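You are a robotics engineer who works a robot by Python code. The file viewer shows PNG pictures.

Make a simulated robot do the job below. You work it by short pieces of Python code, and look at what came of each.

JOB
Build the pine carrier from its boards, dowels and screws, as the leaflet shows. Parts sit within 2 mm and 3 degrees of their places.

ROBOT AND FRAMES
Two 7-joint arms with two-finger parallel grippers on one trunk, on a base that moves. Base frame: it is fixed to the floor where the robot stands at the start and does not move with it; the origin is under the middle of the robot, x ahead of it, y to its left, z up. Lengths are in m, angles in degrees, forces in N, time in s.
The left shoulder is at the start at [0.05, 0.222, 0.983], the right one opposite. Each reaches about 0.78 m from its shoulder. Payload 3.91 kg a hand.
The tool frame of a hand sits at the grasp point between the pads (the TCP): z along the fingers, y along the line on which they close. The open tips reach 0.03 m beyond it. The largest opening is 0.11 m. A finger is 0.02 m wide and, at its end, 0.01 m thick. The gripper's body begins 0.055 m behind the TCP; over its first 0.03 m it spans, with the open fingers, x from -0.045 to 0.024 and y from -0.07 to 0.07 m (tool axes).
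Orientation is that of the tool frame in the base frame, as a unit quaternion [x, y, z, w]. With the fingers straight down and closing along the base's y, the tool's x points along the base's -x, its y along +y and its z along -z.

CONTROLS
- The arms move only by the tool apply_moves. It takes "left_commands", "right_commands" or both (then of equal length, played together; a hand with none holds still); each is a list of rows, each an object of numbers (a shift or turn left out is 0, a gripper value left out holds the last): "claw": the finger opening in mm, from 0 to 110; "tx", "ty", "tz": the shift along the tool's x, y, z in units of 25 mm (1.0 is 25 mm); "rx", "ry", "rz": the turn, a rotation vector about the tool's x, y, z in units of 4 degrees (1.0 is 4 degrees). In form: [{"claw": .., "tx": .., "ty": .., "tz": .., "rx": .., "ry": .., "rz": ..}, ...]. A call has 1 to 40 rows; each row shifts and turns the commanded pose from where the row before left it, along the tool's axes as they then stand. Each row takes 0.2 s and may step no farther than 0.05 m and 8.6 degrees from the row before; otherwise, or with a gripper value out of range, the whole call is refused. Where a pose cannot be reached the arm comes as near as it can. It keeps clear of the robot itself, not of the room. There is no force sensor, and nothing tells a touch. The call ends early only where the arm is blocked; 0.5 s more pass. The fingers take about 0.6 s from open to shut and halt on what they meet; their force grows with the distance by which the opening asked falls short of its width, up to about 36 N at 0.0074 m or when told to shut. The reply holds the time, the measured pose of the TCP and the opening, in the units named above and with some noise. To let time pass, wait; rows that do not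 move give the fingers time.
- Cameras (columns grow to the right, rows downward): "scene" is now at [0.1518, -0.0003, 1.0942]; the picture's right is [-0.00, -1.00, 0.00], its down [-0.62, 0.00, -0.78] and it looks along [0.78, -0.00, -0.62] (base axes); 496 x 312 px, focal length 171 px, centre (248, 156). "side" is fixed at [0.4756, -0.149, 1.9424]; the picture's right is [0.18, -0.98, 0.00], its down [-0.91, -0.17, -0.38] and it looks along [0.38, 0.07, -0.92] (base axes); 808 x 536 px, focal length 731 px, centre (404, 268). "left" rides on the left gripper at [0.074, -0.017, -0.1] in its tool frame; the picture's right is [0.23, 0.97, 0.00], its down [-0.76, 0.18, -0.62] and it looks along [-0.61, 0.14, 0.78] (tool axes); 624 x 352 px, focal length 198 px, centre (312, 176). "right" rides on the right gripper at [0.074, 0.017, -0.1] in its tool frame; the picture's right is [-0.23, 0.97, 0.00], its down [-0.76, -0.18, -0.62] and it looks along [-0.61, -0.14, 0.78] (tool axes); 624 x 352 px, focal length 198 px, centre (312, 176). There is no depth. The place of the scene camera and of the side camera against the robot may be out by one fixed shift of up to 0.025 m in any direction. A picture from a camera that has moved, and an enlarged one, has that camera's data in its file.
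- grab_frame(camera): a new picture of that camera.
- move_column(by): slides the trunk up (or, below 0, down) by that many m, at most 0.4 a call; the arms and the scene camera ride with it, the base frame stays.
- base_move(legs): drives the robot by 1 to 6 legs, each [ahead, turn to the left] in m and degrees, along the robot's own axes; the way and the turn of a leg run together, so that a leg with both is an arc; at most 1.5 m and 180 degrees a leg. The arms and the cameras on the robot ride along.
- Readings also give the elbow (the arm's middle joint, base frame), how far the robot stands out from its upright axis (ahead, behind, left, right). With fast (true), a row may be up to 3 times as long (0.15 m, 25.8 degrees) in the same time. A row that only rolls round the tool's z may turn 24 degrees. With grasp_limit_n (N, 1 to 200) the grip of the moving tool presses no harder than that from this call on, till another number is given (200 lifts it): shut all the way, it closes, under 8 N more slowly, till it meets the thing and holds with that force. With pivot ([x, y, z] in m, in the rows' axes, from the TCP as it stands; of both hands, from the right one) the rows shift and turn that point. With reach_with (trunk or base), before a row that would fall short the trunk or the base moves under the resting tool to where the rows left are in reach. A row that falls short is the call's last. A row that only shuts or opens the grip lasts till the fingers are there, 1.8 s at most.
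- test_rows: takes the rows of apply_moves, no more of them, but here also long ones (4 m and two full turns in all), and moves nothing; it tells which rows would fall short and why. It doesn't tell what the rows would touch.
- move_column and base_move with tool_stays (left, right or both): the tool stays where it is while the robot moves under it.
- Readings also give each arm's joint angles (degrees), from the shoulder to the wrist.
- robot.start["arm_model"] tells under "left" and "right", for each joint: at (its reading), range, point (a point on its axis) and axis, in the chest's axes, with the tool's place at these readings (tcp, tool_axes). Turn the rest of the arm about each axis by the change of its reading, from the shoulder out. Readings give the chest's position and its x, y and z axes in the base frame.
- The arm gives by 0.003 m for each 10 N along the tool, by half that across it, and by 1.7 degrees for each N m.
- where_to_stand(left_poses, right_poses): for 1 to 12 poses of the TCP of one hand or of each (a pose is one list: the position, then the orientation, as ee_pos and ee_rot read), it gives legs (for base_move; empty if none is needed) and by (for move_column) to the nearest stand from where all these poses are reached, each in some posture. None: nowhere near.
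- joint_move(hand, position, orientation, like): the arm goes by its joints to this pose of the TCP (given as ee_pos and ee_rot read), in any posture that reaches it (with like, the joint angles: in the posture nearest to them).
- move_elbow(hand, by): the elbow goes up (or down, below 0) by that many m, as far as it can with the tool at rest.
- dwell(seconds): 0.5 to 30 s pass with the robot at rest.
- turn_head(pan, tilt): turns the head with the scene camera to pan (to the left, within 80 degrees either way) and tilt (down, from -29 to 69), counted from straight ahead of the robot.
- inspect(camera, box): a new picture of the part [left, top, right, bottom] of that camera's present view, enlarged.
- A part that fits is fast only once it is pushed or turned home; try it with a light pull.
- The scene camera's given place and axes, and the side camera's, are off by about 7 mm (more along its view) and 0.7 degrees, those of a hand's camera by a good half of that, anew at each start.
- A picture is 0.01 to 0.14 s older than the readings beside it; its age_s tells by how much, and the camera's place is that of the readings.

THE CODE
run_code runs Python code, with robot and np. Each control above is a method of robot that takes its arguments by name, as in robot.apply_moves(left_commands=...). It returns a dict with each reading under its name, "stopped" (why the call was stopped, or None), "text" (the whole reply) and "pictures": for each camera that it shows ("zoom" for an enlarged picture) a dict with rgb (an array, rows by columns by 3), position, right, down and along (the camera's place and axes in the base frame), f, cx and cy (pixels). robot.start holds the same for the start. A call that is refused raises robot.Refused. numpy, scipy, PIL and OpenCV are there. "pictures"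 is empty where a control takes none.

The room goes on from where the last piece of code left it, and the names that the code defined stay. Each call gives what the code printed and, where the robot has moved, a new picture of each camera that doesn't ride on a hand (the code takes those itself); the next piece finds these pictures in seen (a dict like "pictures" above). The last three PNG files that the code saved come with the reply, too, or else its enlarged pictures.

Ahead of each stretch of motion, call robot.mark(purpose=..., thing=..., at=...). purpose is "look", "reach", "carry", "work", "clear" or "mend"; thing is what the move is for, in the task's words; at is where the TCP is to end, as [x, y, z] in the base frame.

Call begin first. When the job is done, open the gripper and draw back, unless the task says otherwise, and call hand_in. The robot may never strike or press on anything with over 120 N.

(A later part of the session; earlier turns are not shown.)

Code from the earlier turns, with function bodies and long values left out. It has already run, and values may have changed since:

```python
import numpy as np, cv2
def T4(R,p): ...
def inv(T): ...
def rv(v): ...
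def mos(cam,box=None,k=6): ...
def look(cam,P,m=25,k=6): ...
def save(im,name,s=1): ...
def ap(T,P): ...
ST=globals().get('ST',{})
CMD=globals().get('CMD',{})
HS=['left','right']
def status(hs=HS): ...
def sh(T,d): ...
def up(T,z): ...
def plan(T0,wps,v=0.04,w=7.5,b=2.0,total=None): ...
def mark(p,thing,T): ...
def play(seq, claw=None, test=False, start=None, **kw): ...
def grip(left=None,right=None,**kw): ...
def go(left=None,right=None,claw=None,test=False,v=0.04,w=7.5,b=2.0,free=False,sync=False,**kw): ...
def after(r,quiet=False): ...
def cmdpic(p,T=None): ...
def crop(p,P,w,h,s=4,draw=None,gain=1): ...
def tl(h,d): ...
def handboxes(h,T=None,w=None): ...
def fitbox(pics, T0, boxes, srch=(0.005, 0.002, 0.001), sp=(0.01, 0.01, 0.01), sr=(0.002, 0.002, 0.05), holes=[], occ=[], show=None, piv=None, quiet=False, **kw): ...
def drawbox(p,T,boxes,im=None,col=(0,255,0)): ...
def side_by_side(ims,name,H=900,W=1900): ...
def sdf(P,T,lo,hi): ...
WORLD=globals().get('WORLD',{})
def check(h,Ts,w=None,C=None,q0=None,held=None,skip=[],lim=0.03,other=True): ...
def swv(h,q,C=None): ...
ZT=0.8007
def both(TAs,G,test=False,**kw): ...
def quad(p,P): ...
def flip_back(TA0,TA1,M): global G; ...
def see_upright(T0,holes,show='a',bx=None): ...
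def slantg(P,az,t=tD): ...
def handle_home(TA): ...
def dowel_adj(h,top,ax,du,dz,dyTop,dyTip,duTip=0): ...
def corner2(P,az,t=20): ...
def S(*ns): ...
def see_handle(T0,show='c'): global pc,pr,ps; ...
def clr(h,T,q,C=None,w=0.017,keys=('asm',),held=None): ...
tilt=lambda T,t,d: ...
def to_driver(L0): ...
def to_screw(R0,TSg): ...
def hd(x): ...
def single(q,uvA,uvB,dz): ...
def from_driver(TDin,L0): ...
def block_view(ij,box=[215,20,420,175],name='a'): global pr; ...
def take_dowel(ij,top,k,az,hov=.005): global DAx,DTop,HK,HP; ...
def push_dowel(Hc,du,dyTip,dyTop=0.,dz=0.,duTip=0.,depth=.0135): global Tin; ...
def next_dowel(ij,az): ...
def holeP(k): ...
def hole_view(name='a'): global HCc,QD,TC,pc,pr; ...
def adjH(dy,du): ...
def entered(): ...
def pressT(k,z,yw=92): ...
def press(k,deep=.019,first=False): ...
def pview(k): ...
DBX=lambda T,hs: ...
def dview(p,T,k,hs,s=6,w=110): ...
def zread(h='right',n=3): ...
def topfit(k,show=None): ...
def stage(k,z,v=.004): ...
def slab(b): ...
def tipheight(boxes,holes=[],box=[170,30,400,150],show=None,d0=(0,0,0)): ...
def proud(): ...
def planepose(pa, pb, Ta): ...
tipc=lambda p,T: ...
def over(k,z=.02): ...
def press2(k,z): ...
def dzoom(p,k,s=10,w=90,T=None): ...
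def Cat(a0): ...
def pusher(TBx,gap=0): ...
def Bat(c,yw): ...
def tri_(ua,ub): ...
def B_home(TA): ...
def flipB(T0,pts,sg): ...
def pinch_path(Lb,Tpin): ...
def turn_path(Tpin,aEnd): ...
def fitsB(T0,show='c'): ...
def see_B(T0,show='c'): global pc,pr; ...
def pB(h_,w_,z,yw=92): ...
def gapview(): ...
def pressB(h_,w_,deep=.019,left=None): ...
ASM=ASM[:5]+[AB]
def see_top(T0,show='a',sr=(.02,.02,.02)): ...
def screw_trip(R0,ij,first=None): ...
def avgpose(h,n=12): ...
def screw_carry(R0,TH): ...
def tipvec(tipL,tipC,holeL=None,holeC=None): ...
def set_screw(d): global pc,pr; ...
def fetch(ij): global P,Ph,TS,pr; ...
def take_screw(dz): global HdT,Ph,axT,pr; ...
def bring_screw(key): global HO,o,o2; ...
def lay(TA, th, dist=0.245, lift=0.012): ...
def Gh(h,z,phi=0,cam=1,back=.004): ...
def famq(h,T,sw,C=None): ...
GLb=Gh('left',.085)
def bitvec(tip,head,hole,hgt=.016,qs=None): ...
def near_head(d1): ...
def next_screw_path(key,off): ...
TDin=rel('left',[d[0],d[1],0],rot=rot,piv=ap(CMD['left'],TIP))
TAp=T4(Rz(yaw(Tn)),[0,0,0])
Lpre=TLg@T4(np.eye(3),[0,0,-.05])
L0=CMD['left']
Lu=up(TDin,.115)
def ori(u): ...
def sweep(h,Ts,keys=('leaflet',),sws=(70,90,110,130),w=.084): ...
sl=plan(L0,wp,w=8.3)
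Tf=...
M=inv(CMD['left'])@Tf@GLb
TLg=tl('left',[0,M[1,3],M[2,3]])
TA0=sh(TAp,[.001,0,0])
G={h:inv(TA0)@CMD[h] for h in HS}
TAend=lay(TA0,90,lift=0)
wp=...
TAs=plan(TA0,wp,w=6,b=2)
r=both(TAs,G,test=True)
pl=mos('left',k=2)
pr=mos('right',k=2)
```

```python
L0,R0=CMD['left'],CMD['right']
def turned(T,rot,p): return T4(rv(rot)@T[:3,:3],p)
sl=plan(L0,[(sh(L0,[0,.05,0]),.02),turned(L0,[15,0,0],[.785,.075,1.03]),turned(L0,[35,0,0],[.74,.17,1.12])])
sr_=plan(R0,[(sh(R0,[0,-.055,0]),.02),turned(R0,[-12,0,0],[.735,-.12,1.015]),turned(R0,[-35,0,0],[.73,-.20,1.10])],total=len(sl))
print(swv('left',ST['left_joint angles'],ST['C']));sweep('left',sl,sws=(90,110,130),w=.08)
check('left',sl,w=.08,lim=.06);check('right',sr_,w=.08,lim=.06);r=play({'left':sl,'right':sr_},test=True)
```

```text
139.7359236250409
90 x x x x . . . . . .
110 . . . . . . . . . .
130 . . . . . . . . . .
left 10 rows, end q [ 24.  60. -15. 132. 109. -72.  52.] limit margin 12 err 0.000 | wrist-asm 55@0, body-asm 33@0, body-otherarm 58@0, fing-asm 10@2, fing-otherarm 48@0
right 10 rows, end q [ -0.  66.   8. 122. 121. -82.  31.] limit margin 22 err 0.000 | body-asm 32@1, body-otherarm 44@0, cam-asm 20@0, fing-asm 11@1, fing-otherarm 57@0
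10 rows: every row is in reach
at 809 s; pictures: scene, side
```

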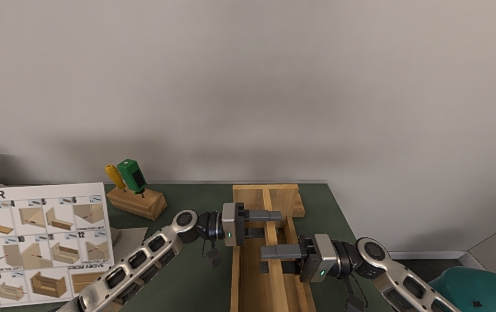

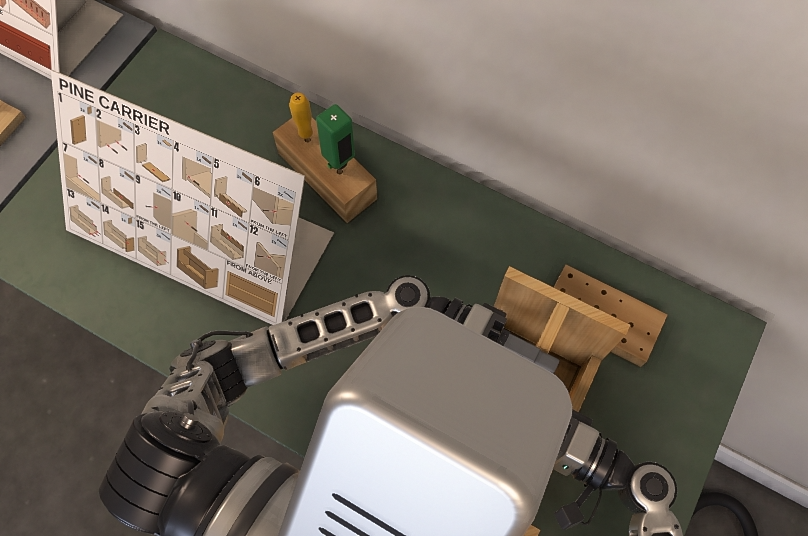

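```python
mark('clear','carrier',sl[-1]);grip(left=80,right=80);play({'left':sl,'right':sr_});status()
mark('look','carrier',sl[-1]);after(robot.turn_head(pan=0,tilt=62))
Pc=ap(TAend,np.array([[h_,w_,z_] for h_ in(0,.21) for w_ in(-.09,.09) for z_ in(-.016,.2963)]))
pc=look('scene',Pc,m=10);save(pc,'a');pl=mos('left',k=2);pr=mos('right',k=2);save(np.vstack([pl.rgb,pr.rgb]),'b')
```

```text
left p=[0.7401 0.1709 1.1189] z=[ 0.016 -0.817 -0.576] x=[-1.    -0.015 -0.006] w=79.8 q=[ 39  72 -36 131 117 -59  47] | meas-cmd mm [ 0.07  0.88 -1.14] deg [0.2  0.2  0.09] elb [0.551 0.535 1.168]
right p=[ 0.7307 -0.2     1.102 ] z=[-0.015  0.813 -0.582] x=[-1.    -0.009  0.014] w=79.7 q=[ -5  82   5 122 132 -69  22] | meas-cmd mm [ 0.66 -0.03  2.03] deg [-0.14  0.29 -0.27] elb [ 0.475 -0.48   1.196]
t 812.6 chest [0.416 0.036 1.237] yaw -0.7
at 814 s; pictures: scene, side, a.png, b.png
```

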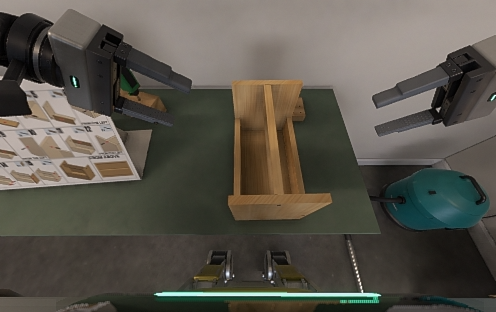

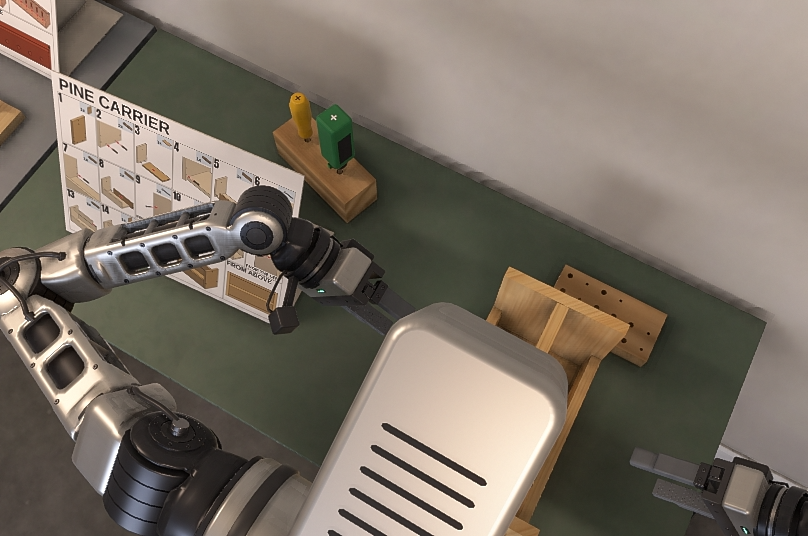

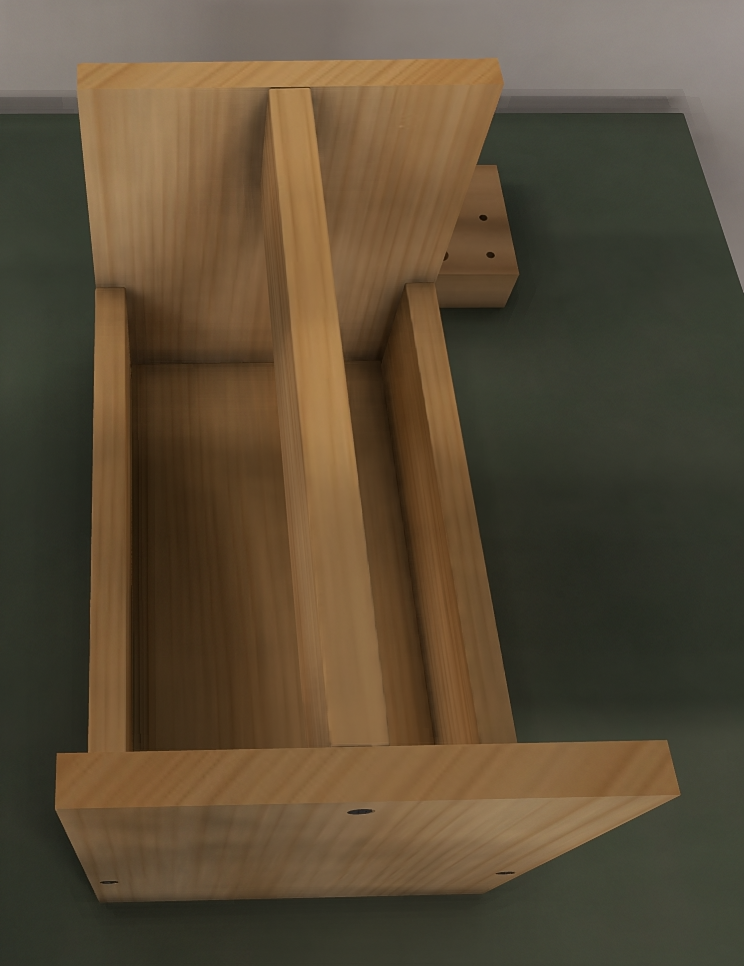

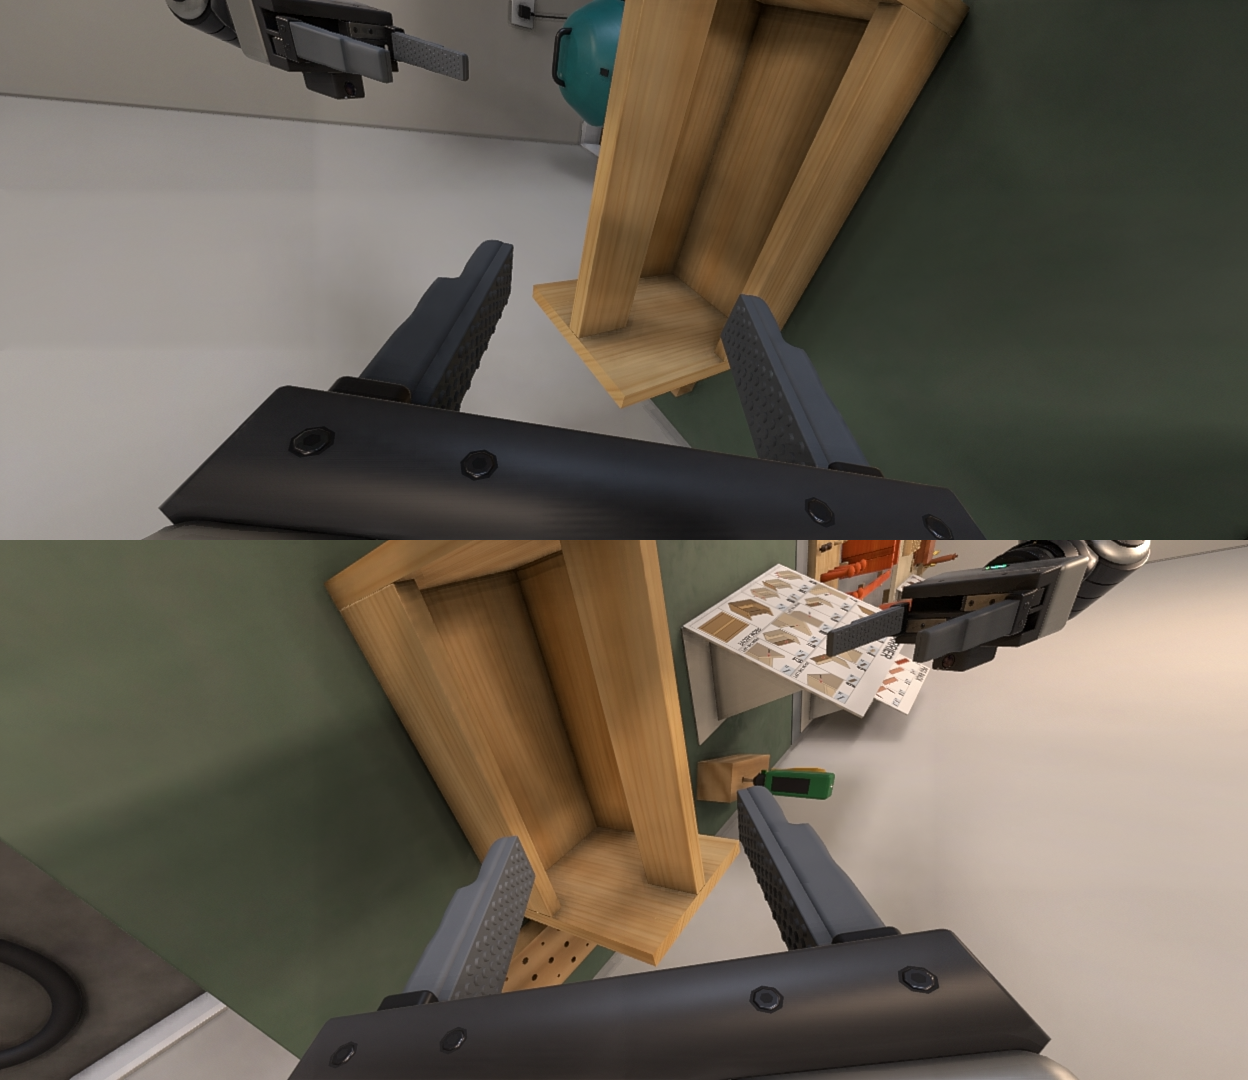

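```python
pl=mos('left',[230,0,520,230],k=4);pr=mos('right',[140,0,400,230],k=4);occ=handboxes('left')+handboxes('right')
names=['A','bottom','side1','side2','handle','B']
for p in (pc,pl,pr):
    Tf=fitbox([p],TAend,ASM,occ=occ,srch=(0.006,0.003,0.0012),sp=(.005,.005,.005),sr=(.02,.02,.02),piv=[.1,0,.14],quiet=True)
    E=fitbox.E[0];out={}
    for o in E:
        i=int(np.argmin([abs(sdf(np.array(o[1])[None],np.eye(4),lo,hi)[0]) for lo,hi in ASM]));out.setdefault(names[i],[]).append(((o[2]-o[0].p(ap(Tf,o[1])))@o[3])*o[5]*1e3)
    print(p.cam,Tf[:3,3].round(4),'up',Tf[:3,0].round(3),{k:'n%d med %.2f p90 %.2f'%(len(v),np.median(np.abs(v)),np.percentile(np.abs(v),90)) for k,v in out.items()})
    if p is pc: Tfc=Tf;save(drawbox(p,Tf,ASM),'c')
J=[[.21,0,0],[.085,.082,0],[.085,-.082,0],[.21,0,.2803]]
side_by_side([crop(pc,ap(Tfc,j),110,110,4,gain=1.4) for j in J],'a',H=440)
side_by_side([crop(pl,ap(Tfc,[.04,.09,.2803]),260,200,2,gain=1.4),crop(pr,ap(Tfc,[.04,-.09,.2803]),260,200,2,gain=1.4),crop(pl,ap(Tfc,[.18,0,0]),260,200,2,gain=1.4),crop(pr,ap(Tfc,[.18,0,0]),260,200,2,gain=1.4)],'b',H=400)
```

```text
scene [ 0.9012 -0.0111  0.8001] up [ 0.001 -0.     1.   ] {'A': 'n95 med 0.16 p90 0.42', 'bottom': 'n93 med 0.58 p90 0.95', 'side1': 'n135 med 0.16 p90 0.72', 'side2': 'n96 med 0.27 p90 0.56', 'handle': 'n142 med 0.60 p90 0.73', 'B': 'n158 med 0.15 p90 0.29'}
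left [ 0.9025 -0.0094  0.8003] up [-0.002  0.002  1.   ] {'A': 'n90 med 0.12 p90 0.29', 'bottom': 'n79 med 0.60 p90 1.38', 'side1': 'n135 med 0.24 p90 0.84', 'side2': 'n7 med 0.27 p90 1.31', 'handle': 'n120 med 0.25 p90 1.18', 'B': 'n3 med 0.49 p90 0.49'}
right [ 0.9017 -0.0127  0.8021] up [0. 0. 1.] {'A': 'n78 med 0.09 p90 0.32', 'bottom': 'n80 med 0.35 p90 0.93', 'side1': 'n22 med 0.12 p90 0.35', 'side2': 'n139 med 0.26 p90 0.45', 'handle': 'n143 med 0.19 p90 0.58', 'B': 'n29 med 0.19 p90 0.22'}
at 814 s; pictures: c.png, a.png, b.png
```

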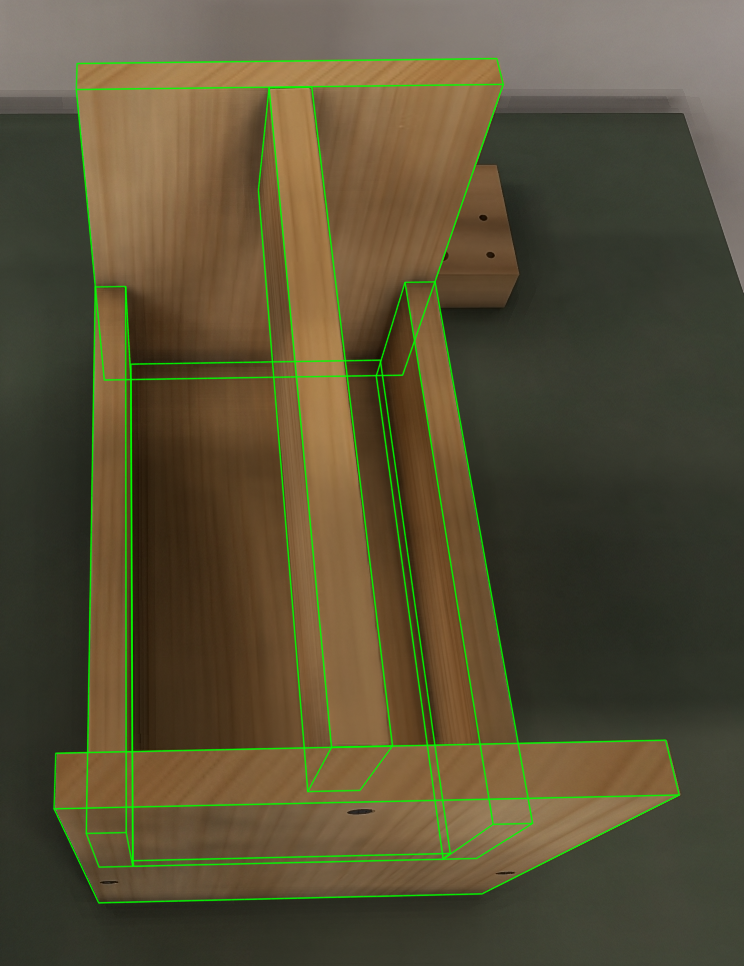

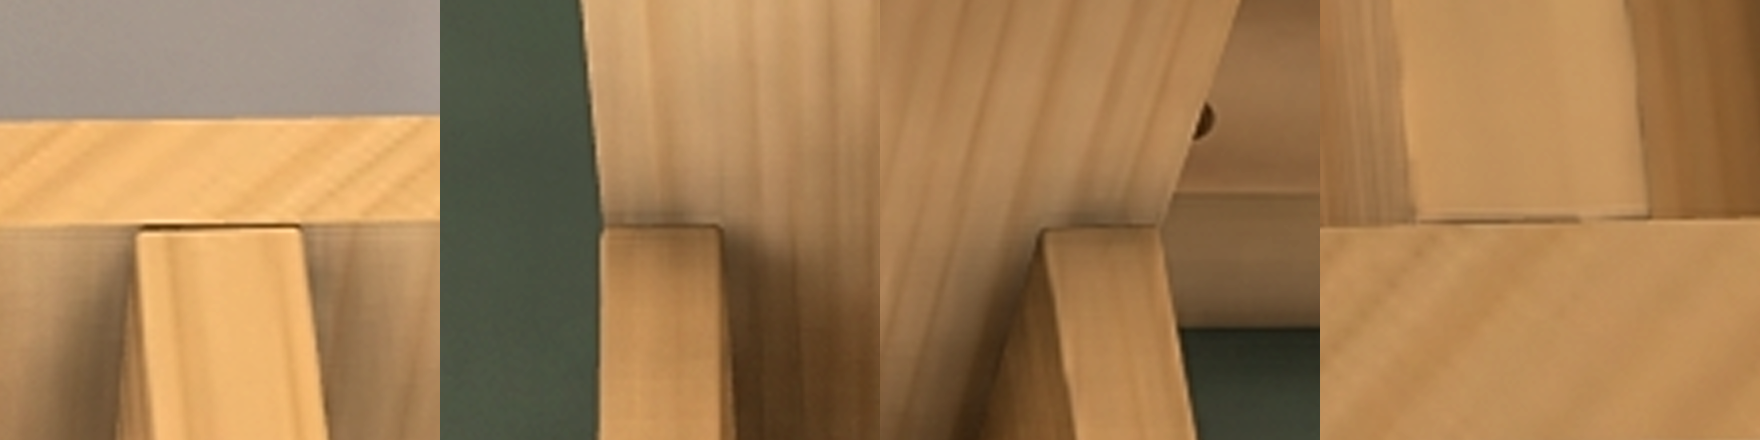

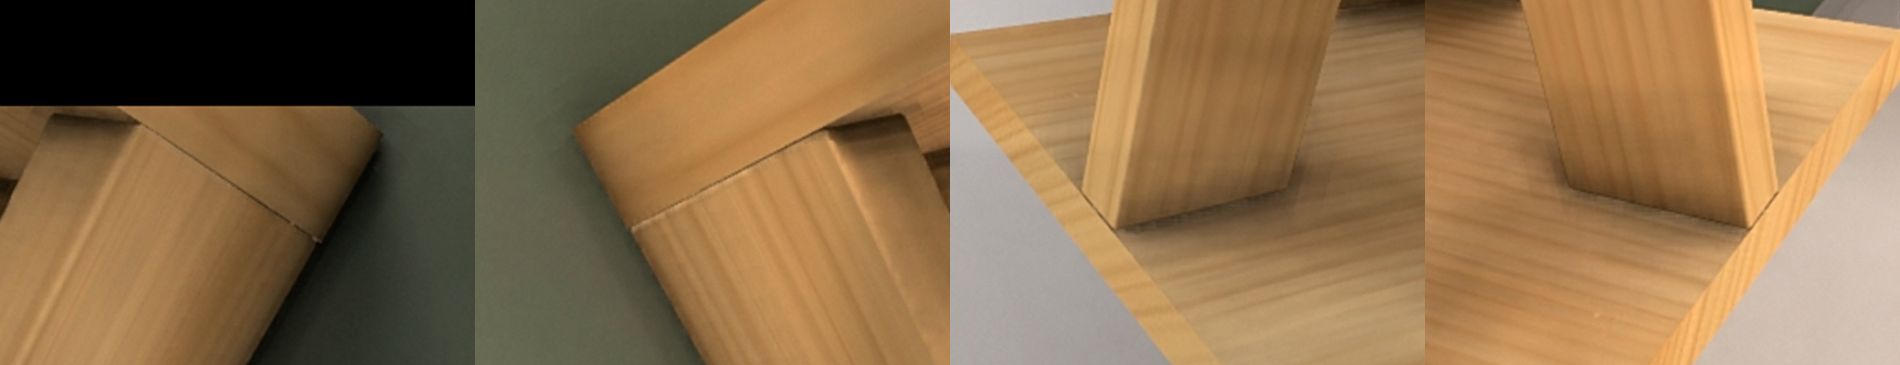

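Request:
hand_in()

```text
Handed in.
```

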